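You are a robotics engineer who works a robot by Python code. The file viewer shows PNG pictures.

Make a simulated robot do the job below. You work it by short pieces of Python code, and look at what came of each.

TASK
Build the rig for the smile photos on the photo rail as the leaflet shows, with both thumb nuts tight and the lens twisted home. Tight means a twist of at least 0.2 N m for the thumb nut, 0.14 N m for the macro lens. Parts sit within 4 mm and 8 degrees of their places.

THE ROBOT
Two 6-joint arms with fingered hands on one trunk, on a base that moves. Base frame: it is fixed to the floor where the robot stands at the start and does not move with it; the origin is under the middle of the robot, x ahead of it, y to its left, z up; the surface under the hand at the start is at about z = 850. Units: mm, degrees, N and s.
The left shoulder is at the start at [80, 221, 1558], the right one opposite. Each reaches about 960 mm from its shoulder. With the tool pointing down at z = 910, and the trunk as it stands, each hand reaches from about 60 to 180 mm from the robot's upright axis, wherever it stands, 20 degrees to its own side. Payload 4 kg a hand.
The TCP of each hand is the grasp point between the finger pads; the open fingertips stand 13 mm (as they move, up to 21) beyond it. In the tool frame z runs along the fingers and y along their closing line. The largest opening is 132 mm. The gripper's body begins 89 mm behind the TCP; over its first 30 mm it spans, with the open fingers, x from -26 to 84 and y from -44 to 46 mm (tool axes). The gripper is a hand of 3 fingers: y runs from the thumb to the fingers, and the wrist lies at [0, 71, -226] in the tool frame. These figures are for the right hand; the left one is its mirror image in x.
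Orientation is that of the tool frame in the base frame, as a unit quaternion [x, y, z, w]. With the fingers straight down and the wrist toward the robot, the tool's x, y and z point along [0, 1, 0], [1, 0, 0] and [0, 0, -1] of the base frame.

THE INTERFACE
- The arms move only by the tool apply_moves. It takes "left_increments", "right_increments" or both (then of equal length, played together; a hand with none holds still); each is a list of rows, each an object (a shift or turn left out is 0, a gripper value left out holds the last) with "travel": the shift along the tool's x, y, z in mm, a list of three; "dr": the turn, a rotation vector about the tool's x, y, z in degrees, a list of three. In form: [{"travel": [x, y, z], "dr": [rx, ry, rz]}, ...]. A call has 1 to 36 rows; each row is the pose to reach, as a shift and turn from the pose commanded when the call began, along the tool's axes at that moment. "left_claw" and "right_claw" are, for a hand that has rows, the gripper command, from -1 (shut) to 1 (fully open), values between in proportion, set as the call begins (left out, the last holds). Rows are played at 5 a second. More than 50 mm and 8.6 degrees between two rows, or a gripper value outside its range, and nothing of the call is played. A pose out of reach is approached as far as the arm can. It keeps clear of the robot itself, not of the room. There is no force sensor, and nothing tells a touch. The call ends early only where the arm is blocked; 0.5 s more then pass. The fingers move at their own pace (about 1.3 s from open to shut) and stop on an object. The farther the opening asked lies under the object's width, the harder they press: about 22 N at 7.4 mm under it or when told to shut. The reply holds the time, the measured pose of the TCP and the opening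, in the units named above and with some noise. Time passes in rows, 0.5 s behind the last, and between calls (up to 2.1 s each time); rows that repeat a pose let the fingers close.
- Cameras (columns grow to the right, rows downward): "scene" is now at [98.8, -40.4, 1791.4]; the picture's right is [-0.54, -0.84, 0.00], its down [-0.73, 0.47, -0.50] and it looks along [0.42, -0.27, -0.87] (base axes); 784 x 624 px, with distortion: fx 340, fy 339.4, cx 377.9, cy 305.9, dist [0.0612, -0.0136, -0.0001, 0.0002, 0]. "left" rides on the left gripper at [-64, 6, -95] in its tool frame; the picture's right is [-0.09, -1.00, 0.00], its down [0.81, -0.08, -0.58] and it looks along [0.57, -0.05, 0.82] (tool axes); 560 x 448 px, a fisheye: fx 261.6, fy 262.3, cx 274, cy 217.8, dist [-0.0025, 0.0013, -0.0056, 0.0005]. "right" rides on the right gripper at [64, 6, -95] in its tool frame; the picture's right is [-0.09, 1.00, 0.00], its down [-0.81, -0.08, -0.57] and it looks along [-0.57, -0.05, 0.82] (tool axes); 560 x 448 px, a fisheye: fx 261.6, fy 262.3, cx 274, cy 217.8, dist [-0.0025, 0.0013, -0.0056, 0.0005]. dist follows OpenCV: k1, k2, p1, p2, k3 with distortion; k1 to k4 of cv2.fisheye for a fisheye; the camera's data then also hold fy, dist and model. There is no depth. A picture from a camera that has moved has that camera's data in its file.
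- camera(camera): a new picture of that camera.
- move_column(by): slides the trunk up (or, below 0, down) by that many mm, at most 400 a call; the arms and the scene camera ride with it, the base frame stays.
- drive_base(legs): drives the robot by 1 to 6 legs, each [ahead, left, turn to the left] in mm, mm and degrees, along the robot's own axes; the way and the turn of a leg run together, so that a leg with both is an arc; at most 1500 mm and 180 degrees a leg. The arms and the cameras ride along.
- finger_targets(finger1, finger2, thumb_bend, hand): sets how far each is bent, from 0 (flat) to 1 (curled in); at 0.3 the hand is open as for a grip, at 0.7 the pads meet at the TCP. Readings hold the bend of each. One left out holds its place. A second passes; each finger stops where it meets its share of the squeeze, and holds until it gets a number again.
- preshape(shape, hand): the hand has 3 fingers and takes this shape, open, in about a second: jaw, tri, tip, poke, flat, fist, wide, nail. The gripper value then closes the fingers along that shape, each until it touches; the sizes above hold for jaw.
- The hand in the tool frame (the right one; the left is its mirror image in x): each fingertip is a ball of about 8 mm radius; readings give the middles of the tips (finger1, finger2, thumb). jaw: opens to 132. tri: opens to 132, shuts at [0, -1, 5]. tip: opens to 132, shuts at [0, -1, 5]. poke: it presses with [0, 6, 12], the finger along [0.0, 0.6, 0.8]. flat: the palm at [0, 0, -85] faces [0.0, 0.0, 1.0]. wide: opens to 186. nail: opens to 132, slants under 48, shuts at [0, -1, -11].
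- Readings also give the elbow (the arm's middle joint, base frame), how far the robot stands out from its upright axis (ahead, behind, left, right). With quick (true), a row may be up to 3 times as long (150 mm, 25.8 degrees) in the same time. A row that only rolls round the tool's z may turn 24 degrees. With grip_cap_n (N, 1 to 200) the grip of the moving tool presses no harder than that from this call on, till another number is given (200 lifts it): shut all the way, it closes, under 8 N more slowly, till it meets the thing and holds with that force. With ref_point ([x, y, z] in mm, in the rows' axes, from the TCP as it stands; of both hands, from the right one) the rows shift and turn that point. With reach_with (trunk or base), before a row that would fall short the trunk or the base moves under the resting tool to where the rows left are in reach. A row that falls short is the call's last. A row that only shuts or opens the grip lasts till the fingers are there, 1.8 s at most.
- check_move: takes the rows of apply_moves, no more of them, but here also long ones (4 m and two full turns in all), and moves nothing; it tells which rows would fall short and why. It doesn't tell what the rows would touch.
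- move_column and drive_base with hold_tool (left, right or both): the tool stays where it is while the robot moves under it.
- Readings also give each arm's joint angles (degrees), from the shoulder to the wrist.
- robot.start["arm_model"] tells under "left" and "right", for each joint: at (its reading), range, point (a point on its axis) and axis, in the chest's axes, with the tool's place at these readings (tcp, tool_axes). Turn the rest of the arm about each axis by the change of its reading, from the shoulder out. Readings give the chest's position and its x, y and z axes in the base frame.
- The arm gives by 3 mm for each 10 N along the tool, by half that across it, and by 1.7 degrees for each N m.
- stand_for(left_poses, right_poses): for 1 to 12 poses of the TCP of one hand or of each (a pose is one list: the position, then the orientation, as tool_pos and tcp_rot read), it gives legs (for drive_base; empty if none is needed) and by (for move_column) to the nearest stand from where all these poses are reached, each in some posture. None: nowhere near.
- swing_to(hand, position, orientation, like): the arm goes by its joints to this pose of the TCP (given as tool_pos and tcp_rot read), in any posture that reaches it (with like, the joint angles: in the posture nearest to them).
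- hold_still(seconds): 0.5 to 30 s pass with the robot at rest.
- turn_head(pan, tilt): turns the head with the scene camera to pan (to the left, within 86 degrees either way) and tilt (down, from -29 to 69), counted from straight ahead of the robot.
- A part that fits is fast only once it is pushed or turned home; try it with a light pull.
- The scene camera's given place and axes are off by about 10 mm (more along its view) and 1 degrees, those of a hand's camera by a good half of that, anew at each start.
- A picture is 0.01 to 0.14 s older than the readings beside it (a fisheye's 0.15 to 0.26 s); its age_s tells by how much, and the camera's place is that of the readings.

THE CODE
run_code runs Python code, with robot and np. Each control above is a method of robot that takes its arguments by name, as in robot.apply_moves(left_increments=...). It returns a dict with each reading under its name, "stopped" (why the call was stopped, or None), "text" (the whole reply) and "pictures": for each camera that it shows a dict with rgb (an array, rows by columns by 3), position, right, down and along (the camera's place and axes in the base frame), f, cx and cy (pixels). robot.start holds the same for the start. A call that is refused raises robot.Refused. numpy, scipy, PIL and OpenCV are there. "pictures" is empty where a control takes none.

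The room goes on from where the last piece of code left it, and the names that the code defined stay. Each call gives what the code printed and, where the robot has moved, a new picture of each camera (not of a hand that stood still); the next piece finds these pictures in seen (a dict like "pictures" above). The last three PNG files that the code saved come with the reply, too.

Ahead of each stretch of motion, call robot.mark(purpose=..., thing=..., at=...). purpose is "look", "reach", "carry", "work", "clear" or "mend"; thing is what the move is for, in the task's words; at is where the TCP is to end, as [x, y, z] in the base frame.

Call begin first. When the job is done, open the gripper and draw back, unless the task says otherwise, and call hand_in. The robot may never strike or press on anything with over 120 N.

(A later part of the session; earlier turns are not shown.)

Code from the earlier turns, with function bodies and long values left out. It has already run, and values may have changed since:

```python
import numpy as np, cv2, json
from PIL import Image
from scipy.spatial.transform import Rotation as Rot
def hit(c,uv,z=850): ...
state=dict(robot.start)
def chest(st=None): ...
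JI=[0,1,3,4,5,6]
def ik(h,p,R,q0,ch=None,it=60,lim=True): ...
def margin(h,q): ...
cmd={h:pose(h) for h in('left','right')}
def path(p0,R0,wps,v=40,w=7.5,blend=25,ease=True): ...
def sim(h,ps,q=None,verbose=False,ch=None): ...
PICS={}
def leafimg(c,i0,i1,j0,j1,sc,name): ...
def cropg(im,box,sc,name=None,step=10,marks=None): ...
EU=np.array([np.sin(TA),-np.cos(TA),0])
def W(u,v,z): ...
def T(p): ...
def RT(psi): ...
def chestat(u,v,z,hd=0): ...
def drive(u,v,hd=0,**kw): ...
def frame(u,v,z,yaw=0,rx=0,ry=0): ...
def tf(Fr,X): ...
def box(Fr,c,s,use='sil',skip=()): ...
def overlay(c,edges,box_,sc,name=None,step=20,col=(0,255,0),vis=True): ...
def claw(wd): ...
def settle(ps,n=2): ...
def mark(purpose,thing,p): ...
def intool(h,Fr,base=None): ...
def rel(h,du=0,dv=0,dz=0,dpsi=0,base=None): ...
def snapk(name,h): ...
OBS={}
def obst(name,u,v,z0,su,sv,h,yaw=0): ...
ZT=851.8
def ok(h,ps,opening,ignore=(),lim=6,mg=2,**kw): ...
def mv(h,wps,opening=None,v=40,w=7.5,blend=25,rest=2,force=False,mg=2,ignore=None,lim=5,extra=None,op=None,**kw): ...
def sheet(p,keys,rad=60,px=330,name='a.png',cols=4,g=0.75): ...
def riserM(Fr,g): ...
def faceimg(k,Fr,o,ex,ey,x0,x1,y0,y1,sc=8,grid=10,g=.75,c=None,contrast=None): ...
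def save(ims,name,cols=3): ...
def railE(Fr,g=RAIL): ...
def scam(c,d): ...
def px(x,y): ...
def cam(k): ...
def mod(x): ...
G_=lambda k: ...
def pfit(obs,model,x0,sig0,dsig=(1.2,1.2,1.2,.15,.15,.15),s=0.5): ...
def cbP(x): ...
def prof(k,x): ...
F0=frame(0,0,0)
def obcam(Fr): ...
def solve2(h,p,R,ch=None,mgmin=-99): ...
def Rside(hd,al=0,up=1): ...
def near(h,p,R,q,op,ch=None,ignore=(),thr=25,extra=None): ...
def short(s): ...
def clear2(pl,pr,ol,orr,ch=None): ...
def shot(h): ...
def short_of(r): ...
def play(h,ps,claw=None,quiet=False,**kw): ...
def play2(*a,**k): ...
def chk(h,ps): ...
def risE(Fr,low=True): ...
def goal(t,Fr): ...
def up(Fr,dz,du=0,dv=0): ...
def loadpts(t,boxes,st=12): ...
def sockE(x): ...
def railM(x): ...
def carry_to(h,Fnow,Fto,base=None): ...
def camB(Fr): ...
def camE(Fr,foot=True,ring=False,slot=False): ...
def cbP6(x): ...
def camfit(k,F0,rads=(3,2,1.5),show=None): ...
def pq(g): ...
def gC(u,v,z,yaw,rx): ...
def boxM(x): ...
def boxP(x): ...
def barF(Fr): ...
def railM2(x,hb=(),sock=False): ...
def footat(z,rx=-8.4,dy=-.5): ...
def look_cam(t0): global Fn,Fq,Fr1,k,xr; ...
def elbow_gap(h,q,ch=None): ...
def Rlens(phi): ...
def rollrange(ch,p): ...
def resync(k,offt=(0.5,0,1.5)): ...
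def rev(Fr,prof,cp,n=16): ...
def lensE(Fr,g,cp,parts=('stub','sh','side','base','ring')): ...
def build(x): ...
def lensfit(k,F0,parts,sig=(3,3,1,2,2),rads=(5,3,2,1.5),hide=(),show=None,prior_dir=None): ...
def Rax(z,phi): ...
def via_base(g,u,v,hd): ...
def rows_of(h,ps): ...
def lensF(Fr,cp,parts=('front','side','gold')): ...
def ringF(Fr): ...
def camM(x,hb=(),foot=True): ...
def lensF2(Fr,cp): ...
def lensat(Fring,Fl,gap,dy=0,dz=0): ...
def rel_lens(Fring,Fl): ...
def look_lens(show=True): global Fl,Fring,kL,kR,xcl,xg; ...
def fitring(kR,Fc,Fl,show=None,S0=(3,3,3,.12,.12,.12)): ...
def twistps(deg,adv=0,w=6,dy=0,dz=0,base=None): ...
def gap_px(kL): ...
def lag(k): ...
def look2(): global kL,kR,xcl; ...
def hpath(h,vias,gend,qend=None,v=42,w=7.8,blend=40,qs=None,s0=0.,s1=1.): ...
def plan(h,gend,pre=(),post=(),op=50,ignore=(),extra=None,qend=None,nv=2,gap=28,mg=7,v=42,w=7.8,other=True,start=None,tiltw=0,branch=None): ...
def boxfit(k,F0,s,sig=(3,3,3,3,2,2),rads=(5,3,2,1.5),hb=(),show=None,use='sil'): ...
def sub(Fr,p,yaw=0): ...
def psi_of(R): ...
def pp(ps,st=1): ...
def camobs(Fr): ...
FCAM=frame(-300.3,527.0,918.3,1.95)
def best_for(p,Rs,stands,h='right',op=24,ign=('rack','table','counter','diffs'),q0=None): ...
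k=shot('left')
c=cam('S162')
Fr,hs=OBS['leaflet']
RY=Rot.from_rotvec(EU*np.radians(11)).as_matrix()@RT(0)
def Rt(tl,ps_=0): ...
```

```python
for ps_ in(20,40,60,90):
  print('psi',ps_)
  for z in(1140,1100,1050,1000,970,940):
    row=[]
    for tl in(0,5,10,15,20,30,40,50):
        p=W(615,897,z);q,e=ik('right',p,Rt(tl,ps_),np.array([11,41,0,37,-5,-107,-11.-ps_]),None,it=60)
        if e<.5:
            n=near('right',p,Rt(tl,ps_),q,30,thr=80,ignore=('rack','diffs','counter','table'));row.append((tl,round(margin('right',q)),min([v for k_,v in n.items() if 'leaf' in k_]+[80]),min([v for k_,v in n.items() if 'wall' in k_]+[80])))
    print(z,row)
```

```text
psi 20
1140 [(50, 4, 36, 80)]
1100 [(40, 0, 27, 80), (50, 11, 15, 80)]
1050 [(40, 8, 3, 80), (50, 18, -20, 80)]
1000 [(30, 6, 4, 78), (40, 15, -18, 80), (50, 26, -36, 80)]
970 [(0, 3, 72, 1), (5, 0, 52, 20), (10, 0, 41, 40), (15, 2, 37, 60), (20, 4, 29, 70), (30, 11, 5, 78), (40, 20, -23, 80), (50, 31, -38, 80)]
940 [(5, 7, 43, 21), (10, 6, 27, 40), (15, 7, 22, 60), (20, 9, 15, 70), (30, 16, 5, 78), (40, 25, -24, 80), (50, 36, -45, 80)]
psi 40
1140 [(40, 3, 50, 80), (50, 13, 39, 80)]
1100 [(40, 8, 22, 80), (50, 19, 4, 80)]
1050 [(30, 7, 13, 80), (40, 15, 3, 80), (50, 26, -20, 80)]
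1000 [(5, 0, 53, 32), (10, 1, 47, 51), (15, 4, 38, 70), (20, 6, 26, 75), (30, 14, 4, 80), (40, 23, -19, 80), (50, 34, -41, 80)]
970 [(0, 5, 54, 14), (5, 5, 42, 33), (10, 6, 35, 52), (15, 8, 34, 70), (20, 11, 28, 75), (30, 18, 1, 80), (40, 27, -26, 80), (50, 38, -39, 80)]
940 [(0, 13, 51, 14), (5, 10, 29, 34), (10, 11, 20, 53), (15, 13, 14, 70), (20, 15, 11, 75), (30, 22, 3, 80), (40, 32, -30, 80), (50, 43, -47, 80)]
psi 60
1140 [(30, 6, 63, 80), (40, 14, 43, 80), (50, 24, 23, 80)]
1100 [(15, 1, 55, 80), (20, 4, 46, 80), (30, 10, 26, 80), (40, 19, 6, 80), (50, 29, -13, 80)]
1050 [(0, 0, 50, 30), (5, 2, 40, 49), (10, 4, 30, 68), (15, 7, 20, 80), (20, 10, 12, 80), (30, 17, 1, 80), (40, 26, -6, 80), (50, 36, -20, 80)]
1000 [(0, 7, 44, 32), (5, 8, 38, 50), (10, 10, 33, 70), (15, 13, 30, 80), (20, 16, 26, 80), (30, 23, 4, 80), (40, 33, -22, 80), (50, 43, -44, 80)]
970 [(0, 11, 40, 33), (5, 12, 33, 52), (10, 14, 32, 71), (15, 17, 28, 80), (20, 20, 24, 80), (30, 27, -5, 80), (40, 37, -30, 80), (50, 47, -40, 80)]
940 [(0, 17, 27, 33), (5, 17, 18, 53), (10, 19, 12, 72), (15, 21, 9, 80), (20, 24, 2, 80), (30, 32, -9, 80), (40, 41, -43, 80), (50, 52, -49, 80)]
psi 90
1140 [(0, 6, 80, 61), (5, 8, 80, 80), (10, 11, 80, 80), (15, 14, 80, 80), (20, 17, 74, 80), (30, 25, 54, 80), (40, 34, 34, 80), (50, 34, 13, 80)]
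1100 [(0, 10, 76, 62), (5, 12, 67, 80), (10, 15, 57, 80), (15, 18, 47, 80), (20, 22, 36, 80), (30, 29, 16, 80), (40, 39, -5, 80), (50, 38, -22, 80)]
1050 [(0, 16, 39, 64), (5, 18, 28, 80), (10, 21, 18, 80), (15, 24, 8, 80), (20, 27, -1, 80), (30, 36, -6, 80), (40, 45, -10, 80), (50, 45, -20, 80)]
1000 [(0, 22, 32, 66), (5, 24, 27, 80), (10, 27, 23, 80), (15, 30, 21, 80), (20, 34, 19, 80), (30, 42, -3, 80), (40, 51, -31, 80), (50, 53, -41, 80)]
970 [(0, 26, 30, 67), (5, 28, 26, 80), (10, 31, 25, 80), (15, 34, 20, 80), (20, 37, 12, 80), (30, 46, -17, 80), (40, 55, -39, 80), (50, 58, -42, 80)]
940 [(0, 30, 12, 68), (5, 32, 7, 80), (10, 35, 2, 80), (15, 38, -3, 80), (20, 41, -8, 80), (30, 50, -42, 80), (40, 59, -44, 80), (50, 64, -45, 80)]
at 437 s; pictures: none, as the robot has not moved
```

```python
g=(W(608,897,1035),Rt(3,62))
qe,_=ik('right',*g,np.array([11,41,0,37,-5,-107,-70.]),None,it=60);print(qe.round(0))
pY=plan('right',g,post=[(W(600,895,1120),Rt(3,85),30)],op=30,qend=qe,hint=[W(120,700,1160),W(350,840,1190)],gap=40)
pp(pY);print(ok('right',pY,30,thr=45))
```

```text
[   4.   35.    0.   66.  -39. -111.  -77.]
plan 5s 25 [(-12, 588, 1087), (35, 689, 1126), (108, 777, 1165), (210, 818, 1191), (306, 779, 1185), (413, 835, 1172), (523, 881, 1147), (602, 896, 1097), (608, 897, 1035)]
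0 [ -12.  588. 1087.] [-0.   -0.02 -1.  ] 179.8
1 [   1.  620. 1099.] [-0.01 -0.04 -1.  ] 176.7
2 [  16.  655. 1112.] [-0.02 -0.06 -1.  ] 173.2
3 [  35.  689. 1126.] [-0.03 -0.09 -1.  ] 169.8
4 [  56.  720. 1139.] [-0.04 -0.1  -0.99] 166.6
5 [  81.  750. 1152.] [-0.06 -0.11 -0.99] 163.3
6 [ 108.  777. 1165.] [-0.08 -0.12 -0.99] 160.0
7 [ 139.  800. 1177.] [-0.09 -0.11 -0.99] 156.4
8 [ 174.  818. 1188.] [-0.1  -0.08 -0.99] 152.2
9 [ 210.  818. 1191.] [-0.09 -0.01 -1.  ] 147.1
10 [ 238.  800. 1189.] [-0.06  0.09 -0.99] 142.2
11 [ 267.  781. 1187.] [-0.03  0.19 -0.98] 137.0
12 [ 306.  779. 1185.] [ 0.01  0.25 -0.97] 131.2
13 [ 343.  795. 1182.] [ 0.02  0.25 -0.97] 126.3
14 [ 378.  815. 1177.] [ 0.03  0.22 -0.97] 122.0
15 [ 413.  835. 1172.] [ 0.03  0.19 -0.98] 117.6
16 [ 449.  854. 1165.] [ 0.02  0.16 -0.99] 113.0
17 [ 485.  869. 1158.] [ 0.01  0.13 -0.99] 107.6
18 [ 523.  881. 1147.] [ 0.    0.1  -0.99] 101.1
19 [ 559.  890. 1135.] [-0.    0.08 -1.  ] 93.8
20 [ 593.  894. 1122.] [-0.    0.06 -1.  ] 86.4
21 [ 602.  896. 1097.] [-0.    0.05 -1.  ] 78.8
22 [ 605.  896. 1069.] [-0.    0.05 -1.  ] 71.3
23 [ 607.  897. 1044.] [ 0.    0.05 -1.  ] 64.5
24 [ 608.  897. 1035.] [-0.    0.05 -1.  ] 62.0
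right rows 25 margin 3.6 err 0.0 near {('other', 'arm'): (34, 0), ('leaflet', 'fin'): (41, 13), ('leaflet', 'hand'): (37, 24), ('wallB', 'arm'): (44, 24)} qend [   4.   35.    0.   66.  -39. -111.  -77.]
True
at 437 s; pictures: none, as the robot has not moved
```

```python
wps=[(W(100,760,1165),Rt(-4,160)),(W(330,835,1180),Rt(8,125)),(W(590,893,1130),Rt(4,88)),(g[0],Rt(4,66))]
pY2=path(*cmd['right'],wps,v=42,w=7.8,blend=70)
pp(pY2,2);print(ok('right',pY2,30,thr=45))
(m,e),qs=sim('right',pY2);print([round(margin('right',q)) for q in qs]);print([q.round().astype(int)[JI].tolist() for q in qs[::3]])
```

```text
0 [ -11.  587. 1087.] [ 0.   -0.01 -1.  ] 179.8
2 [  28.  647. 1114.] [ 0.   -0.03 -1.  ] 172.9
4 [  69.  710. 1143.] [ 0.   -0.05 -1.  ] 165.6
6 [ 121.  761. 1163.] [-0.   -0.05 -1.  ] 157.4
8 [ 194.  791. 1171.] [-0.02  0.02 -1.  ] 145.8
10 [ 270.  815. 1176.] [-0.01  0.09 -1.  ] 134.0
12 [ 347.  838. 1174.] [ 0.    0.13 -0.99] 122.3
14 [ 424.  856. 1162.] [ 0.01  0.11 -0.99] 111.4
16 [ 502.  873. 1147.] [ 0.01  0.09 -1.  ] 100.5
18 [ 571.  889. 1126.] [ 0.    0.07 -1.  ] 89.6
20 [ 601.  895. 1074.] [-0.    0.07 -1.  ] 75.2
22 [ 608.  897. 1035.] [ 0.    0.07 -1.  ] 66.1
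right rows 23 margin 4.6 err 0.0 near {('other', 'arm'): (33, 0), ('leaflet', 'fin'): (39, 9), ('leaflet', 'hand'): (33, 22)} qend [   4.   33.    0.   69.  -39. -109.  -80.]
True
[19, 17, 15, 13, 12, 10, 9, 8, 7, 6, 6, 6, 5, 5, 5, 5, 5, 5, 6, 6, 6, 6, 6]
[[-70, 29, 84, -37, -96, -120], [-59, 32, 87, -36, -102, -124], [-47, 35, 88, -36, -106, -126], [-38, 30, 98, -43, -109, -123], [-26, 26, 104, -46, -110, -118], [-13, 27, 100, -45, -110, -114], [0, 30, 89, -43, -109, -106], [4, 33, 71, -40, -109, -83]]
at 437 s; pictures: none, as the robot has not moved
```

```python
chk('right',pY2)
play('right',settle(pY2,2),claw(34))
k=shot('right');Image.fromarray(cv2.resize(cam(k)['rgb'],None,fx=2,fy=2,interpolation=cv2.INTER_CUBIC)).save('a.png')
```

```text
every row is in reach
right fingertips at the last pose, as now bent (base frame): [[660.0, -838.0, 1027.0], [678.0, -854.0, 1029.0], [640.0, -877.0, 1028.0]]
right t 442.6 pos [ 657.  -863.4 1032. ] d_cmd [ 2.29  0.09 -3.  ] rot_err [ 0.1  -0.18  0.1 ] w 33.8 stopped None q [   4.    31.9    0.    70.7  -39.4 -109.2  -79.9]
R162
at 443 s; pictures: scene, right, a.png
```

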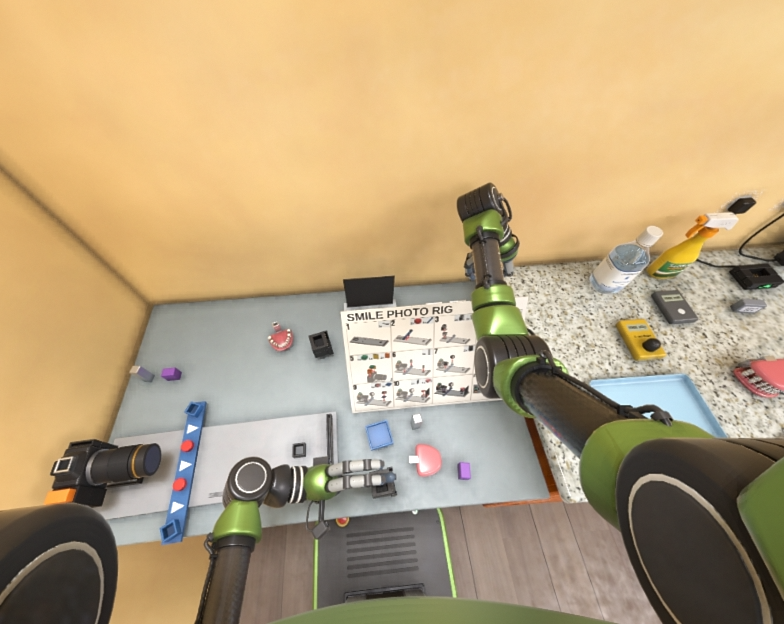

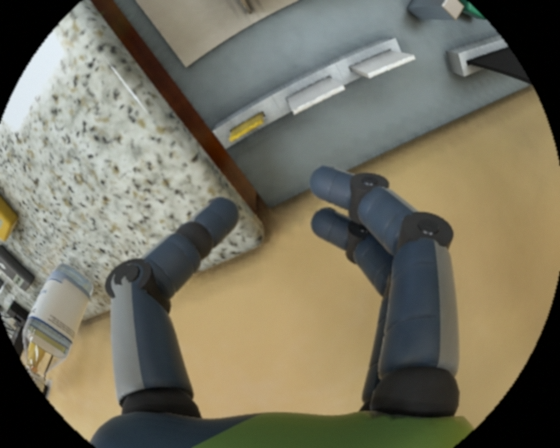

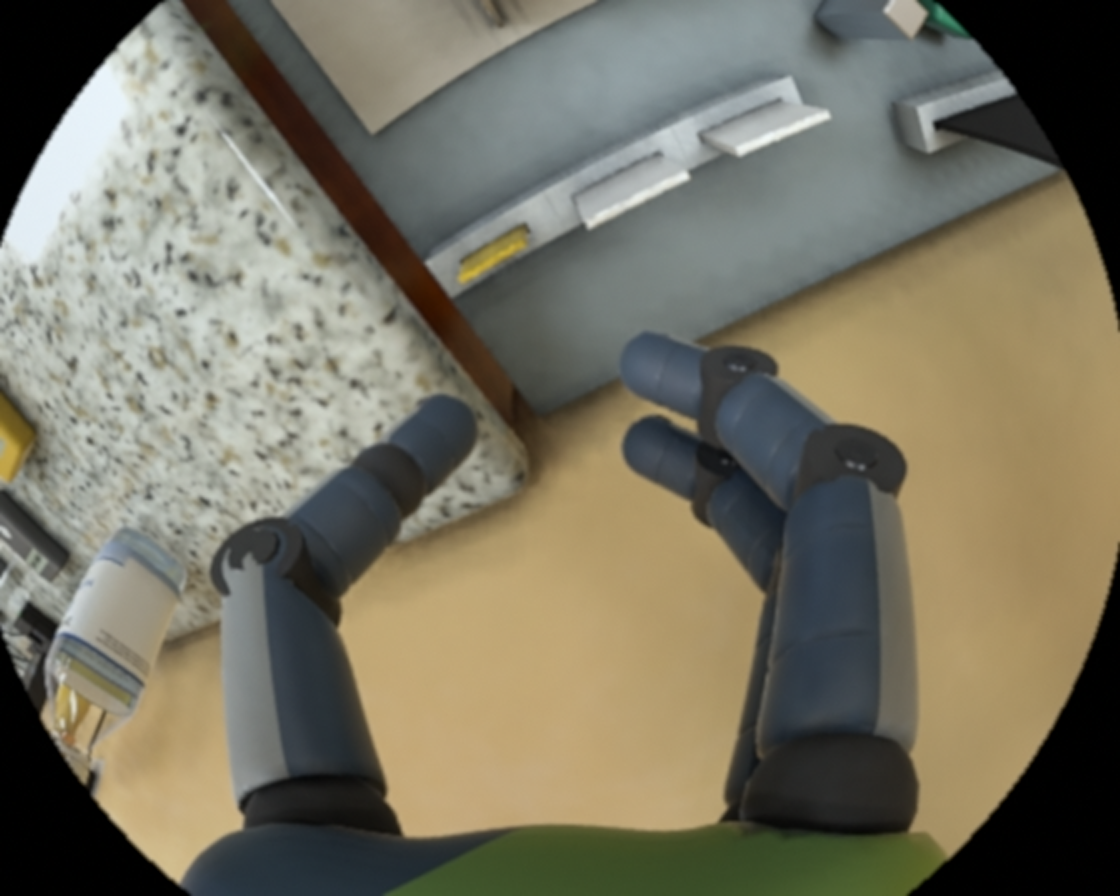

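```python
c=cam(k);print(T(c['position']))
cropg(c['rgb'],(200,90,290,160),12,'a.png',step=5)
cropg(c['rgb'],(275,25,425,125),8,'b.png',step=10)
im=faceimg(k,F0,[0,0,ZT],[1,0,0],[0,1,0],420,700,840,980,sc=4.5,grid=20) if False else None
print(F0)
```

```text
[ 573.11  831.55 1128.21]
(array([0., 0., 0.]), array([[-0.32,  0.95,  0.  ],
       [-0.95, -0.32,  0.  ],
       [ 0.  ,  0.  ,  1.  ]]))
at 443 s; pictures: a.png, b.png
```

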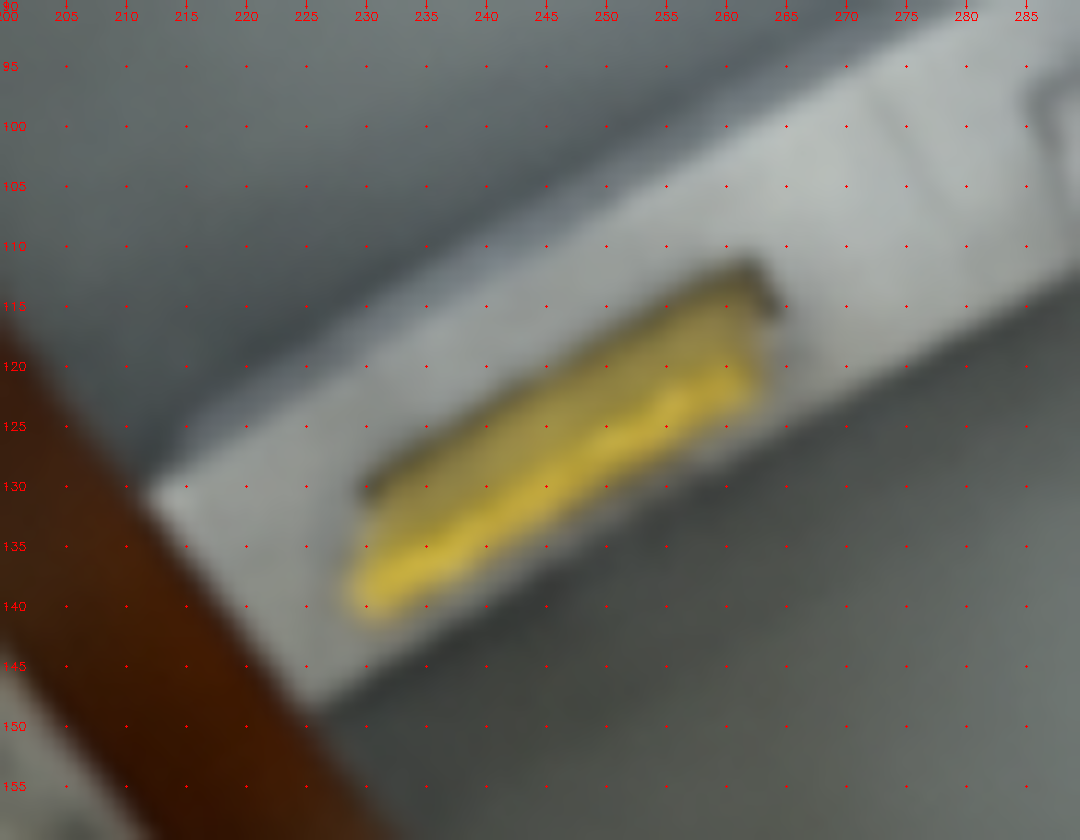

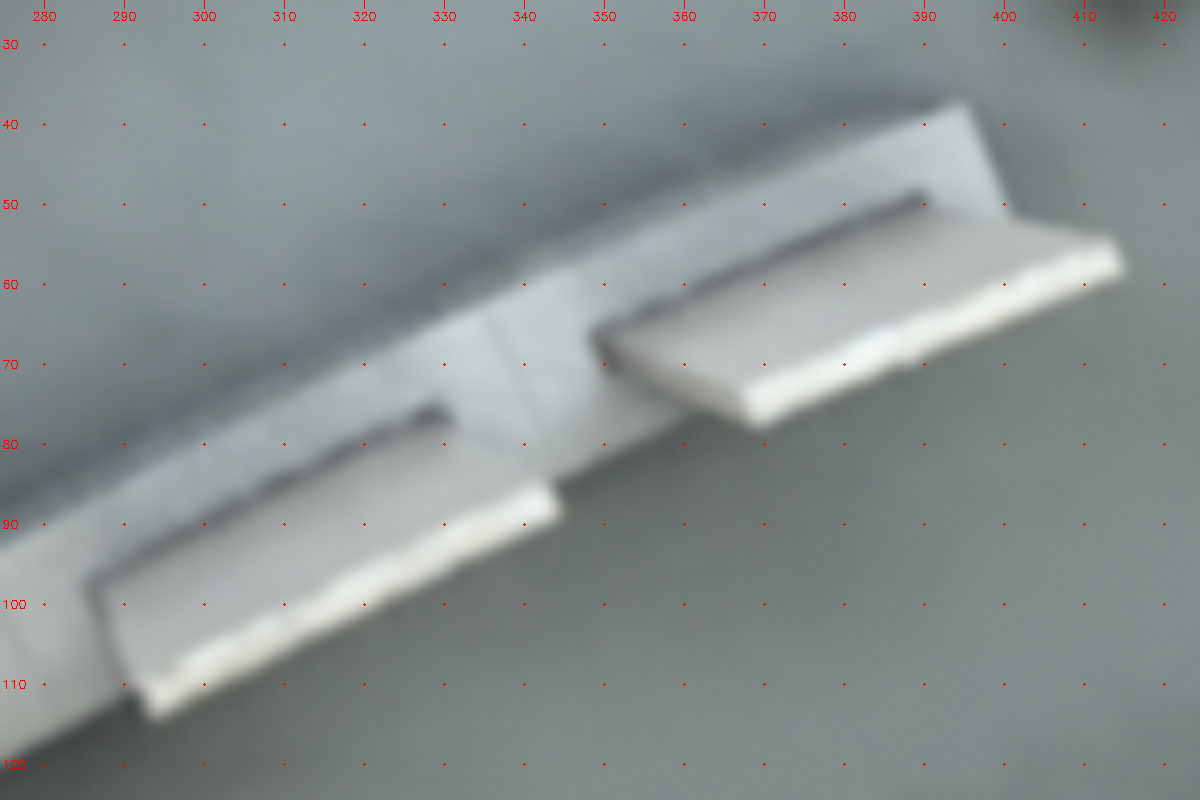

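```python
for nm,px_ in dict(ytl=(262,121.2),ytr=(229.2,139.8),d1l=(414.4,56.4),d1r=(368.4,75.6),d2l=(343.6,87),d2r=(292.5,112.5),sl=(262,110.3),sr=(229,130),rk=(395.3,37),rf=(226,149),rn=(211,131)).items():
    print(nm,[T(hit(c,px_,z)).round(1) for z in((895,905) if nm[0]=='y' else (925,935) if nm[0]=='d' else (872,877))])
for px_ in((213,124),(240,109),(270,92)):print(T(hit(c,px_,ZT)))
for px_ in((187,67),(270,207)):print(T(hit(c,px_,ZT)))
```

```text
ytl [array([611.2, 894.5, 895. ]), array([609.6, 891.8, 905. ])]
ytr [array([647.2, 893.9, 895. ]), array([644. , 891.2, 905. ])]
d1l [array([467. , 891.7, 925. ]), array([472.2, 888.8, 935. ])]
d1r [array([513., 892., 925.]), array([516. , 889.1, 935. ])]
d2l [array([535.9, 892.2, 925. ]), array([537.7, 889.2, 935. ])]
d2r [array([581.8, 892.2, 925. ]), array([581.4, 889.2, 935. ])]
sl [array([609. , 890.7, 872. ]), array([608.3, 889.6, 877. ])]
sr [array([648.5, 890.8, 872. ]), array([647.1, 889.7, 877. ])]
rk [array([452.7, 881.1, 872. ]), array([455.1, 880.1, 877. ])]
rf [array([663.4, 906.9, 872. ]), array([661.6, 905.4, 877. ])]
rn [array([664.8, 881.4, 872. ]), array([663. , 880.4, 877. ])]
[665.33 879.81 851.8 ]
[631.   881.75 851.8 ]
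[594.32 882.19 851.8 ]
[651.4  811.14 851.8 ]
[ 669.32 1010.32  851.8 ]
at 443 s; pictures: none, as the robot has not moved
```

```python
print([T(hit(c,px_,935)).round(0) for px_ in((262,228),(200,150),(130,60),(95,8))])
OBS.pop('diffs');obst('rack',560,893.3,ZT,212,25,23);obst('diff1',488.5,893.3,ZT,47,4,70);obst('diff2',558.5,893.3,ZT,47,4,70);obst('yellow',628.3,893.3,ZT,35.4,3.5,46.5)
wps=[(W(622,896,975),Rt(5,40)),(W(627,894,937),Rt(7,10))]
ps=path(*cmd['right'],wps,v=25,w=7.8,blend=20);print(ok('right',ps,34,thr=40))
(m,e),qs=sim('right',ps);print([round(margin('right',q)) for q in qs])
ps2=path(*ps[-1],[(W(628.3,893.3,915),Rt(8.5,0)),(W(628.3,893.3,897.5),Rt(10,0))],v=10,w=5,blend=5);print(ok('right',ps+ps2,34,thr=40))
```

```text
[array([660., 974., 935.]), array([660., 877., 935.]), array([660., 783., 935.]), array([658., 725., 935.])]
right rows 9 margin 3.9 err 0.0 near {('leaflet', 'hand'): (33, 0), ('wallB', 'arm'): (27, 7), ('counter', 'fin'): (23, 7), ('diff2', 'fin'): (30, 7), ('leaflet', 'arm'): (38, 7), ('yellow', 'fin'): (29, 8)} qend [  11.   44.    0.   35.  -13. -109.  -21.]
True
[6, 5, 4, 4, 4, 4, 4, 6, 6]
right rows 15 margin 3.9 err 0.0 near {('leaflet', 'hand'): (33, 0), ('wallB', 'arm'): (27, 7), ('counter', 'fin'): (16, 14), ('diff2', 'fin'): (30, 7), ('leaflet', 'arm'): (26, 14), ('yellow', 'fin'): (14, 12), ('rack', 'fin'): (10, 14), ('table', 'fin'): (29, 14)} qend [ 12.  47.   0.  20.  -6. -97. -11.]
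True
at 443 s; pictures: none, as the robot has not moved
```

```python
obst('counter',960,690,0,600,660,935)
chk('right',ps)
play('right',settle(ps,2))
k=shot('right');cropg(cam(k)['rgb'],(200,20,360,240),5,'a.png');
```

```text
every row is in reach
right fingertips at the last pose, as now bent (base frame): [[673.0, -870.0, 931.0], [669.0, -894.0, 933.0], [620.0, -875.0, 928.0]]
right t 444.8 pos [ 645.4 -877.2  934.5] d_cmd [-0.38  3.33 -2.5 ] rot_err [-0.03 -0.03 -0.32] w 33.8 stopped None q [  10.5   41.7    0.    38.1  -12.6 -110.4  -20.9]
R163
at 445 s; pictures: scene, right, a.png
```

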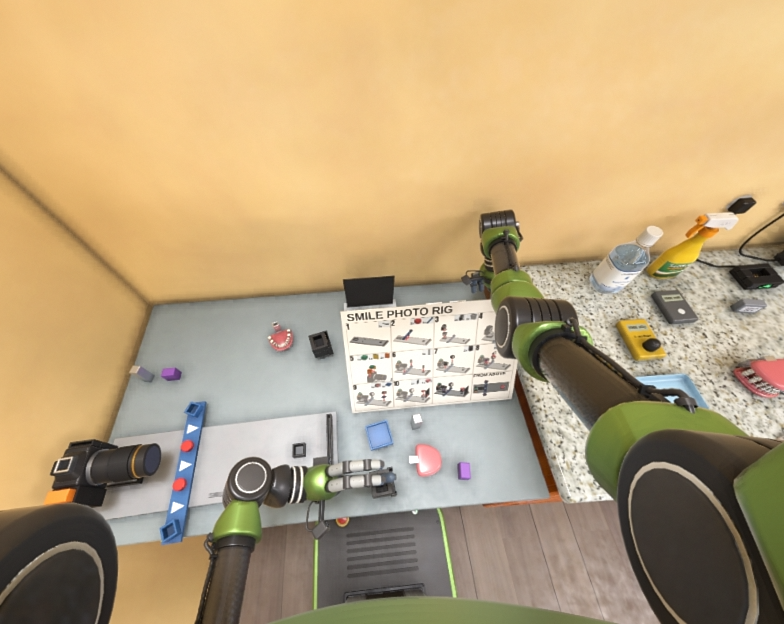

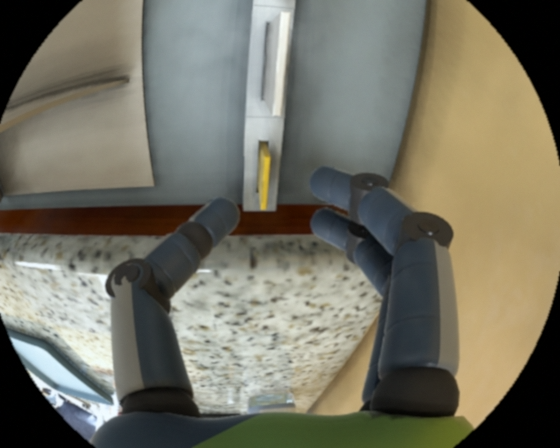

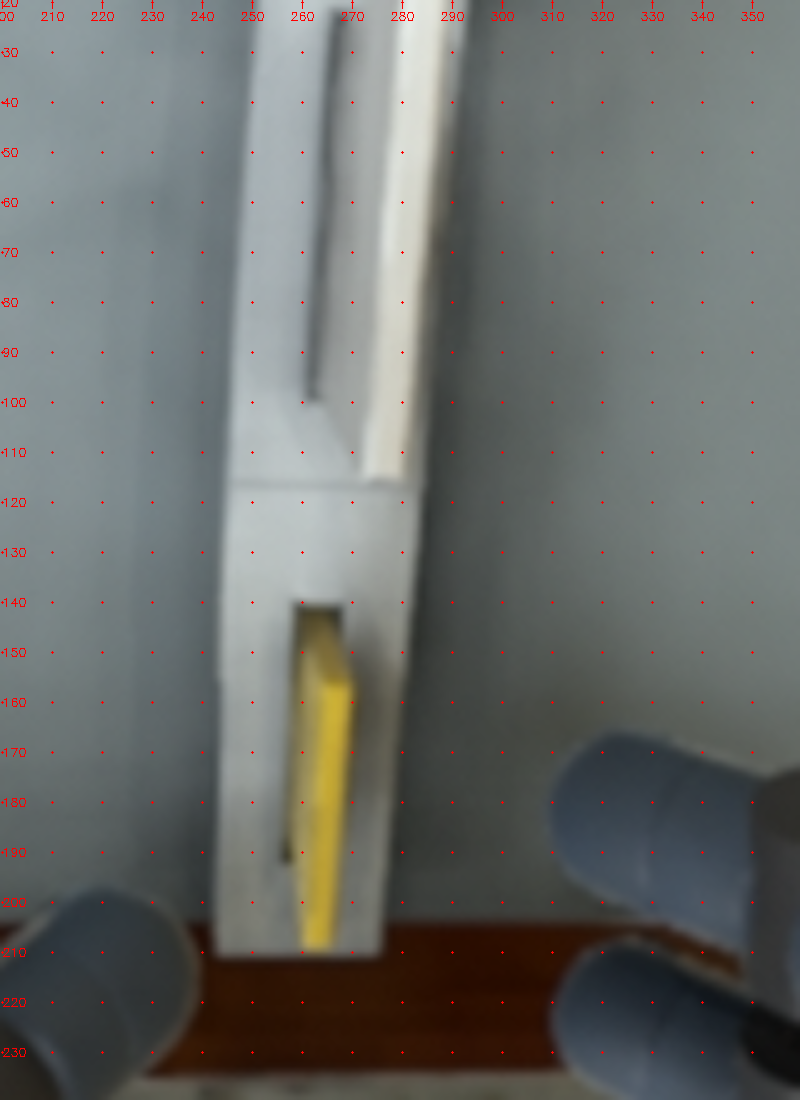

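```python
def rackP(x):
    v,yaw,h,uy,wy,zy,u2,wd,zd,u1,dvy,dvd,t=x
    Fr=frame(600,v,0,yaw);P=lambda u,y,z:tf(Fr,np.array([u-600,y,z]))
    return dict(ytl=P(uy-wy/2,dvy,zy),ytr=P(uy+wy/2,dvy,zy),d2l=P(u2-wd/2,dvd,zd),d2r=P(u2+wd/2,dvd,zd),d1l=P(u1-wd/2,0,zd),d1r=P(u1+wd/2,0,zd),
      sln=P(uy-wy/2-1.4,-t,h),slf=P(uy-wy/2-1.4,t,h),srn=P(uy+wy/2+1.4,-t,h),s2rn=P(u2+wd/2+1.4,-t,h),s2ln=P(u2-wd/2-1.4,-t,h),s1rn=P(u1+wd/2+1.4,-t,h),s1ln=P(u1-wd/2-1.4,-t,h))
obs={'R162':dict(ytl=(262,121.2),ytr=(229.2,139.8),d1l=(414.4,56.4),d1r=(368.4,75.6),d2l=(343.6,87),d2r=(292.5,112.5),sln=(262,110.3),slf=(264.8,115.5),srn=(229,130),s2ln=(329.5,74.3),s2rn=(284.8,97.3),s1ln=(390,48),s1rn=(348,66.5)),
 'R163':dict(ytl=(267.3,156.3),ytr=(263,209.5),d2r=(275.8,115.8),sln=(258,140),slf=(268.2,140.3),srn=(255.7,192.3),s2rn=(260.7,100.3),s2ln=(265.5,21))}
xr,cs=pfit(obs,rackP,[893.3,0,874,628,35,898,558,47,921,488,0,0,3],[5,3,10,5,3,10,5,3,10,5,2,2,2])
print(T(PICS[k]['base'][0]),T(cmd['right'][0]),T(cs[1]['position']-cam(k)['position']))
```

```text
R162 {'ytl': 0.4, 'ytr': 0.3, 'd1l': 0.3, 'd1r': 0.0, 'd2l': 0.2, 'd2r': 0.2, 'sln': 0.5, 'slf': 0.1, 'srn': 0.3, 's2ln': 0.3, 's2rn': 0.2, 's1ln': 0.4, 's1rn': 0.4}
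R163 {'ytl': 0.5, 'ytr': 0.7, 'd2r': 0.1, 'sln': 0.2, 'slf': 0.1, 'srn': 0.3, 's2rn': 0.4, 's2ln': 0.2}
x [893.2  -0.1 873.1 628.6  35.9 897.5 558.4  46.7 921.1 488.5   0.   -0.1   3.2]
sd [1.1 0.2 3.1 1.3 0.6 2.7 0.9 0.8 2.6 1.4 0.3 0.3 0.2]
[624.44 893.27 934.76] [627. 894. 937.] [0.05 0.08 0.11]
at 445 s; pictures: none, as the robot has not moved
```

```python
obst('diff1',488.5,893.3,ZT,47,4,69.5);obst('diff2',558.4,893.3,ZT,47,4,69.5);obst('yellow',628.6,893.2,ZT,35.9,3.5,46);obst('rack',558,893.3,ZT,212,25,22)
gY=(W(630.7,893.2,897.3),Rt(10,0))
ps=path(*cmd['right'],[(W(630.5,893.5,917),Rt(8.5,0)),gY],v=12,w=5,blend=5);print(ok('right',ps,24,thr=30));chk('right',ps)
play('right',settle(ps,2),claw(24))
k=shot('right')
YC=[35.9,3.4,42]
def cardM(x,s=YC):
    Fr=frame(x[0],x[1],x[2],x[3]);return Fr
c=cam(k);Fy=frame(628.6,893.2,897.5-42,0)
overlay(c,box(Fy,[0,0,21],YC,'all'),(220,120,340,260),7,'a.png',step=10,vis=False);print(T(PICS[k]['base'][0]))
```

```text
right rows 6 margin 6.5 err 0.0 near {('wallB', 'arm'): (28, 0), ('counter', 'fin'): (7, 5), ('diff2', 'fin'): (29, 0), ('yellow', 'fin'): (9, 3), ('rack', 'fin'): (8, 5), ('leaflet', 'arm'): (27, 5), ('table', 'fin'): (30, 5)} qend [ 12.  48.   0.  20.  -6. -97. -11.]
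True
every row is in reach
right fingertips at the last pose, as now bent (base frame): [[672.0, -878.0, 893.0], [664.0, -901.0, 894.0], [620.0, -874.0, 886.0]]
right t 446.6 pos [ 644.2 -882.4  893.5] d_cmd [ 0.36  1.38 -3.8 ] rot_err [ 0.04  0.12 -0.18] w 23.2 stopped None q [ 12.2  44.8   0.   25.3  -6.1 -99.5 -11.4]
R164
[629.22 893.12 893.32]
at 447 s; pictures: scene, right, a.png
```

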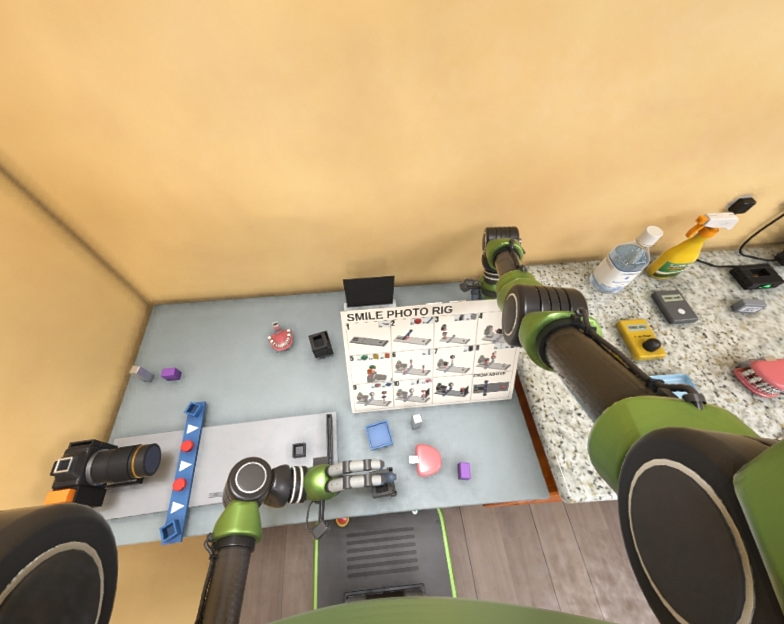

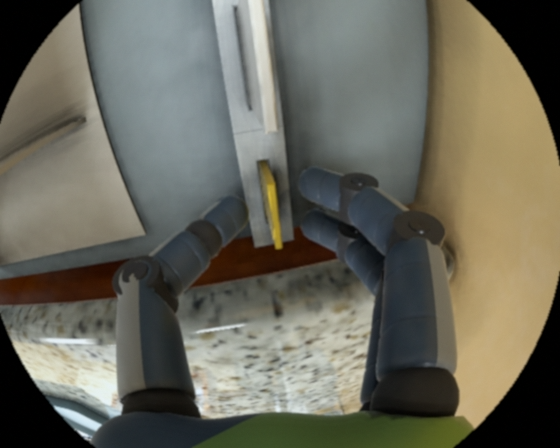

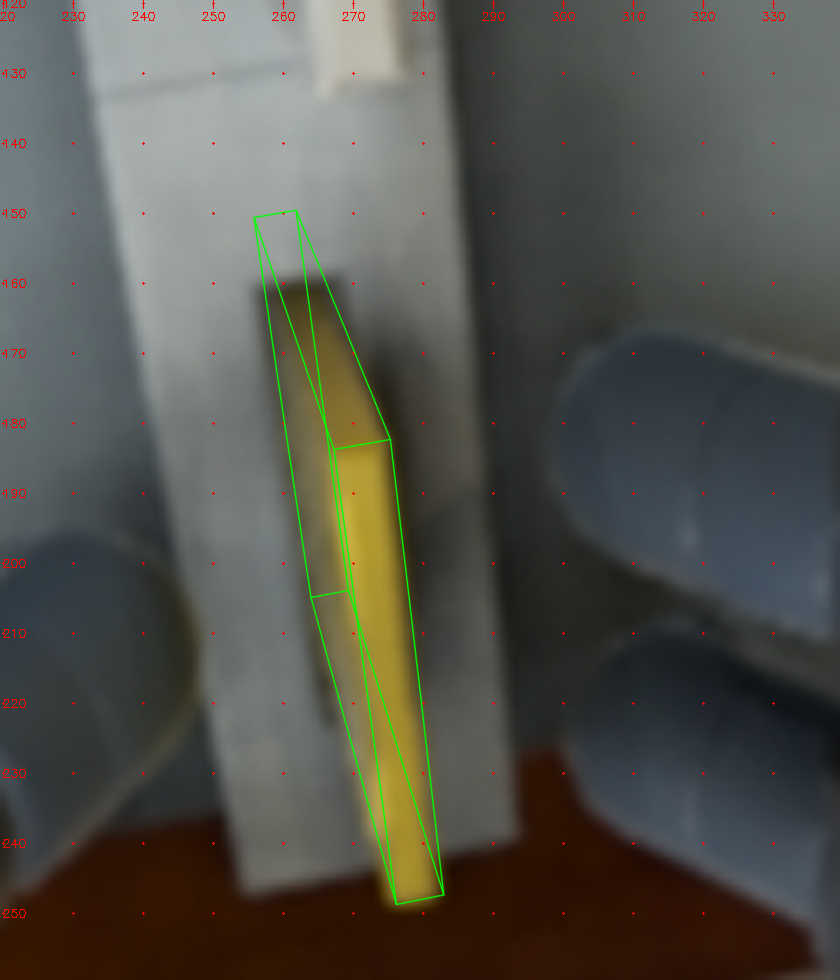

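```python
g=rel('right',-0.5,-0.3,2)
play('right',[g]*4,-1,grip_cap_n=6);print(state['right_fingertips'])
k=shot('right');c=cam(k)
overlay(c,box(Fy,[0,0,21],YC,'all'),(220,120,340,260),7,'a.png',step=10,vis=False);print(T(PICS[k]['base'][0]))
```

```text
right t 447.9 pos [ 645.  -880.8  895.3] d_cmd [ 1.29  2.41 -4.  ] rot_err [-0.02  0.22 -0.26] w 0.0 stopped None q [  12.1   43.9    0.    27.3   -6.1 -100.7  -11.5]
[[12.2, 8.4, 6.1], [-12.4, 7.5, 6.0], [0.7, -9.2, 4.0]]
R165
[628.83 893.01 896.05]
at 448 s; pictures: scene, right, a.png
```

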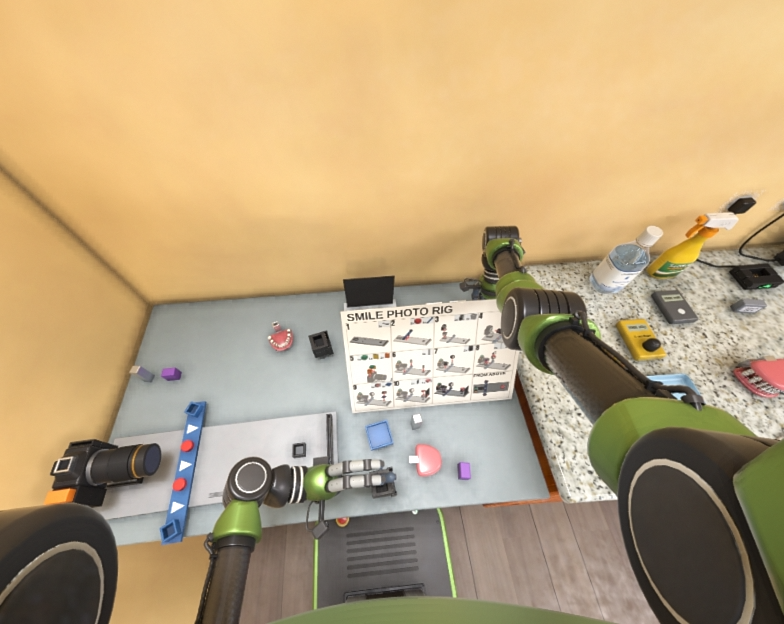

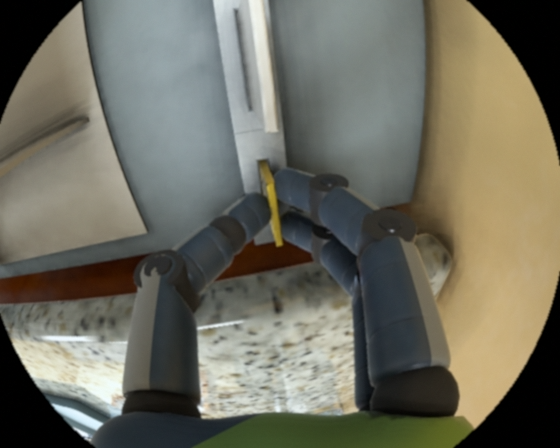

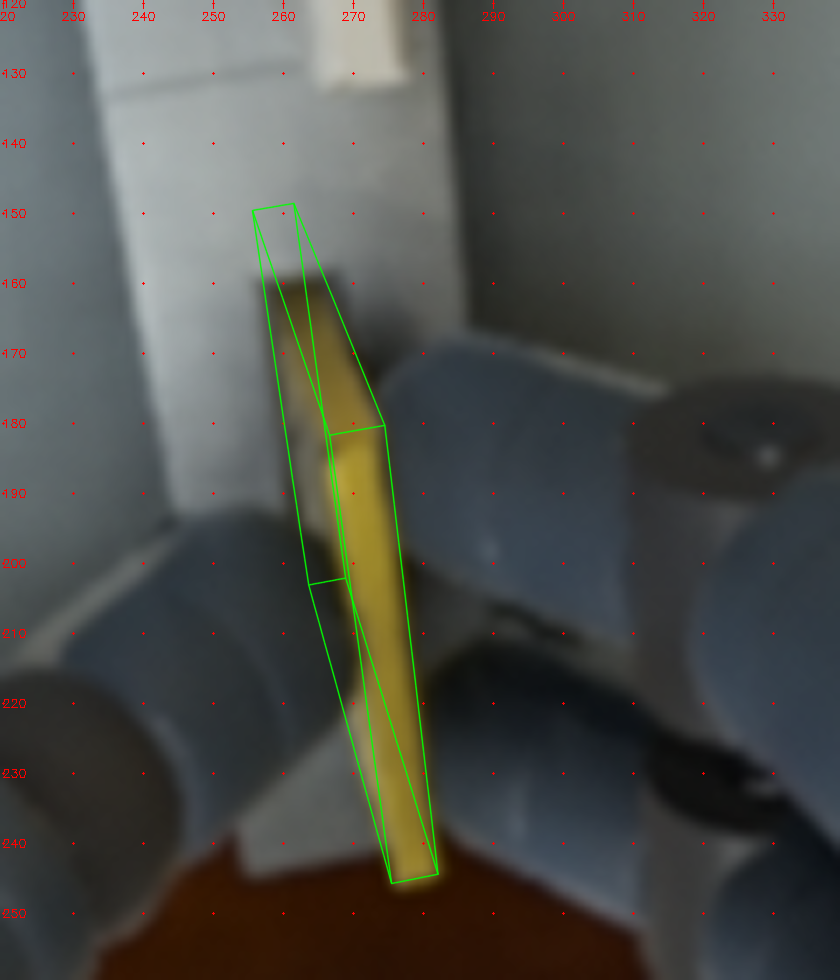

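```python
tY=intool('right',Fy,PICS[k]['base']);print(tY[0])
exY=loadpts(tY,[([0,0,21],YC)])
gS=(tf(FCAM,np.array([0,41.7,88.4+12+38])),RT(182))
print(T(gS[0]))
for st in[(40,255,1520,0),(60,255,1520,0),(80,255,1520,0),(100,255,1520,0),(80,235,1520,0),(120,255,1520,0)]:
    ch=chestat(*st);o=[]
    for nm,p,R,q0 in(('slot',gS[0],gS[1],[-70,30,0,78,-36,-94,-117]),('slotlow',gS[0]+W(0,0,-22),gS[1],[-70,30,0,78,-36,-94,-117]),('shoe',W(-300,527,1075),RT(182),[-70,30,0,78,-36,-94,-117]),('shoe272',W(-300,527,1075),RT(272),[-70,30,0,78,-36,-94,-160]),('green',W(333,871,872),Rt(0,57),[0,40,0,30,-20,-100,-60]),('greenT',W(333,871,872),Rt(6,57),[0,40,0,30,-20,-100,-60]),('post3',W(405,862,910),Rt(0,60),[0,40,0,30,-20,-100,-60])):
        q,e=ik('right',p,R,np.array(q0,float),ch,it=80);o.append((nm,round(e,1),round(margin('right',q)),int(q[3]),{a:b for a,b in near('right',p,R,q,50,ch,thr=25).items() if 'arm' in a or 'hand' in a}))
    print(st,o)
```

```text
[ 0.28 -6.76 39.99]
[-301.72  568.68 1056.7 ]
(40, 255, 1520, 0) [('slot', np.float64(0.0), 25, 70, {'wallL/arm': 23}), ('slotlow', np.float64(0.0), 28, 67, {'wallL/arm': 23}), ('shoe', np.float64(0.0), 19, 75, {'wallL/arm': 25}), ('shoe272', np.float64(115.2), 0, 85, {}), ('green', np.float64(0.0), 23, 29, {'leaflet/arm': -12, 'backdrop/arm': 14, 'backdrop/hand': 22}), ('greenT', np.float64(0.0), 22, 44, {'leaflet/arm': -29}), ('post3', np.float64(0.0), 18, 48, {'leaflet/arm': -2})]
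(60, 255, 1520, 0) [('slot', np.float64(0.0), 27, 63, {'wallL/arm': 23}), ('slotlow', np.float64(0.0), 29, 60, {'wallL/arm': 24}), ('shoe', np.float64(0.0), 21, 69, {}), ('shoe272', np.float64(114.5), 0, 80, {}), ('green', np.float64(0.0), 22, 29, {'leaflet/arm': -12, 'backdrop/arm': 14, 'backdrop/hand': 22}), ('greenT', np.float64(0.0), 21, 44, {'leaflet/arm': -29}), ('post3', np.float64(0.0), 17, 49, {'leaflet/arm': -3})]
(80, 255, 1520, 0) [('slot', np.float64(0.0), 29, 56, {'wallL/arm': 24}), ('slotlow', np.float64(0.0), 32, 53, {}), ('shoe', np.float64(0.0), 23, 63, {}), ('shoe272', np.float64(114.1), 0, 75, {}), ('green', np.float64(0.0), 21, 28, {'leaflet/arm': -11, 'backdrop/arm': 14, 'backdrop/hand': 22}), ('greenT', np.float64(0.0), 20, 44, {'leaflet/arm': -28}), ('post3', np.float64(0.0), 15, 49, {'leaflet/arm': -4})]
(100, 255, 1520, 0) [('slot', np.float64(0.0), 32, 48, {}), ('slotlow', np.float64(0.0), 32, 44, {}), ('shoe', np.float64(0.0), 25, 56, {}), ('shoe272', np.float64(114.1), 0, 70, {}), ('green', np.float64(0.0), 20, 27, {'leaflet/arm': -10, 'backdrop/arm': 14, 'backdrop/hand': 22}), ('greenT', np.float64(0.0), 19, 43, {'leaflet/arm': -28}), ('post3', np.float64(0.0), 14, 50, {'leaflet/arm': -4})]
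(80, 235, 1520, 0) [('slot', np.float64(0.0), 31, 54, {'wallL/arm': 24}), ('slotlow', np.float64(0.0), 34, 51, {'wallL/arm': 25}), ('shoe', np.float64(0.0), 25, 62, {}), ('shoe272', np.float64(122.0), 0, 73, {}), ('green', np.float64(10.5), 0, 2, {'backdrop/arm': 18, 'backdrop/hand': 22}), ('greenT', np.float64(0.0), 24, 33, {'leaflet/arm': -19}), ('post3', np.float64(0.0), 19, 40, {'leaflet/arm': 4})]
(120, 255, 1520, 0) [('slot', np.float64(0.0), 31, 37, {}), ('slotlow', np.float64(0.0), 30, 31, {}), ('shoe', np.float64(0.0), 28, 47, {}), ('shoe272', np.float64(114.5), 0, 63, {}), ('green', np.float64(0.0), 20, 25, {'leaflet/arm': -7, 'backdrop/arm': 14, 'backdrop/hand': 22}), ('greenT', np.float64(0.0), 18, 42, {'leaflet/arm': -27}), ('post3', np.float64(0.0), 13, 50, {'leaflet/arm': -4})]
at 448 s; pictures: none, as the robot has not moved
```

```python
sheet(W(333,871,868),['R9','R10','R11','R12'],rad=40,px=480,name='a.png',cols=2)
leafimg(cam('R3'),3,4.05,2,3.05,11,'b.png')
leafimg(cam('R4'),0,1.05,0.95,2.05,11,'c.png')
```

```text
at 448 s; pictures: a.png, b.png, c.png
```

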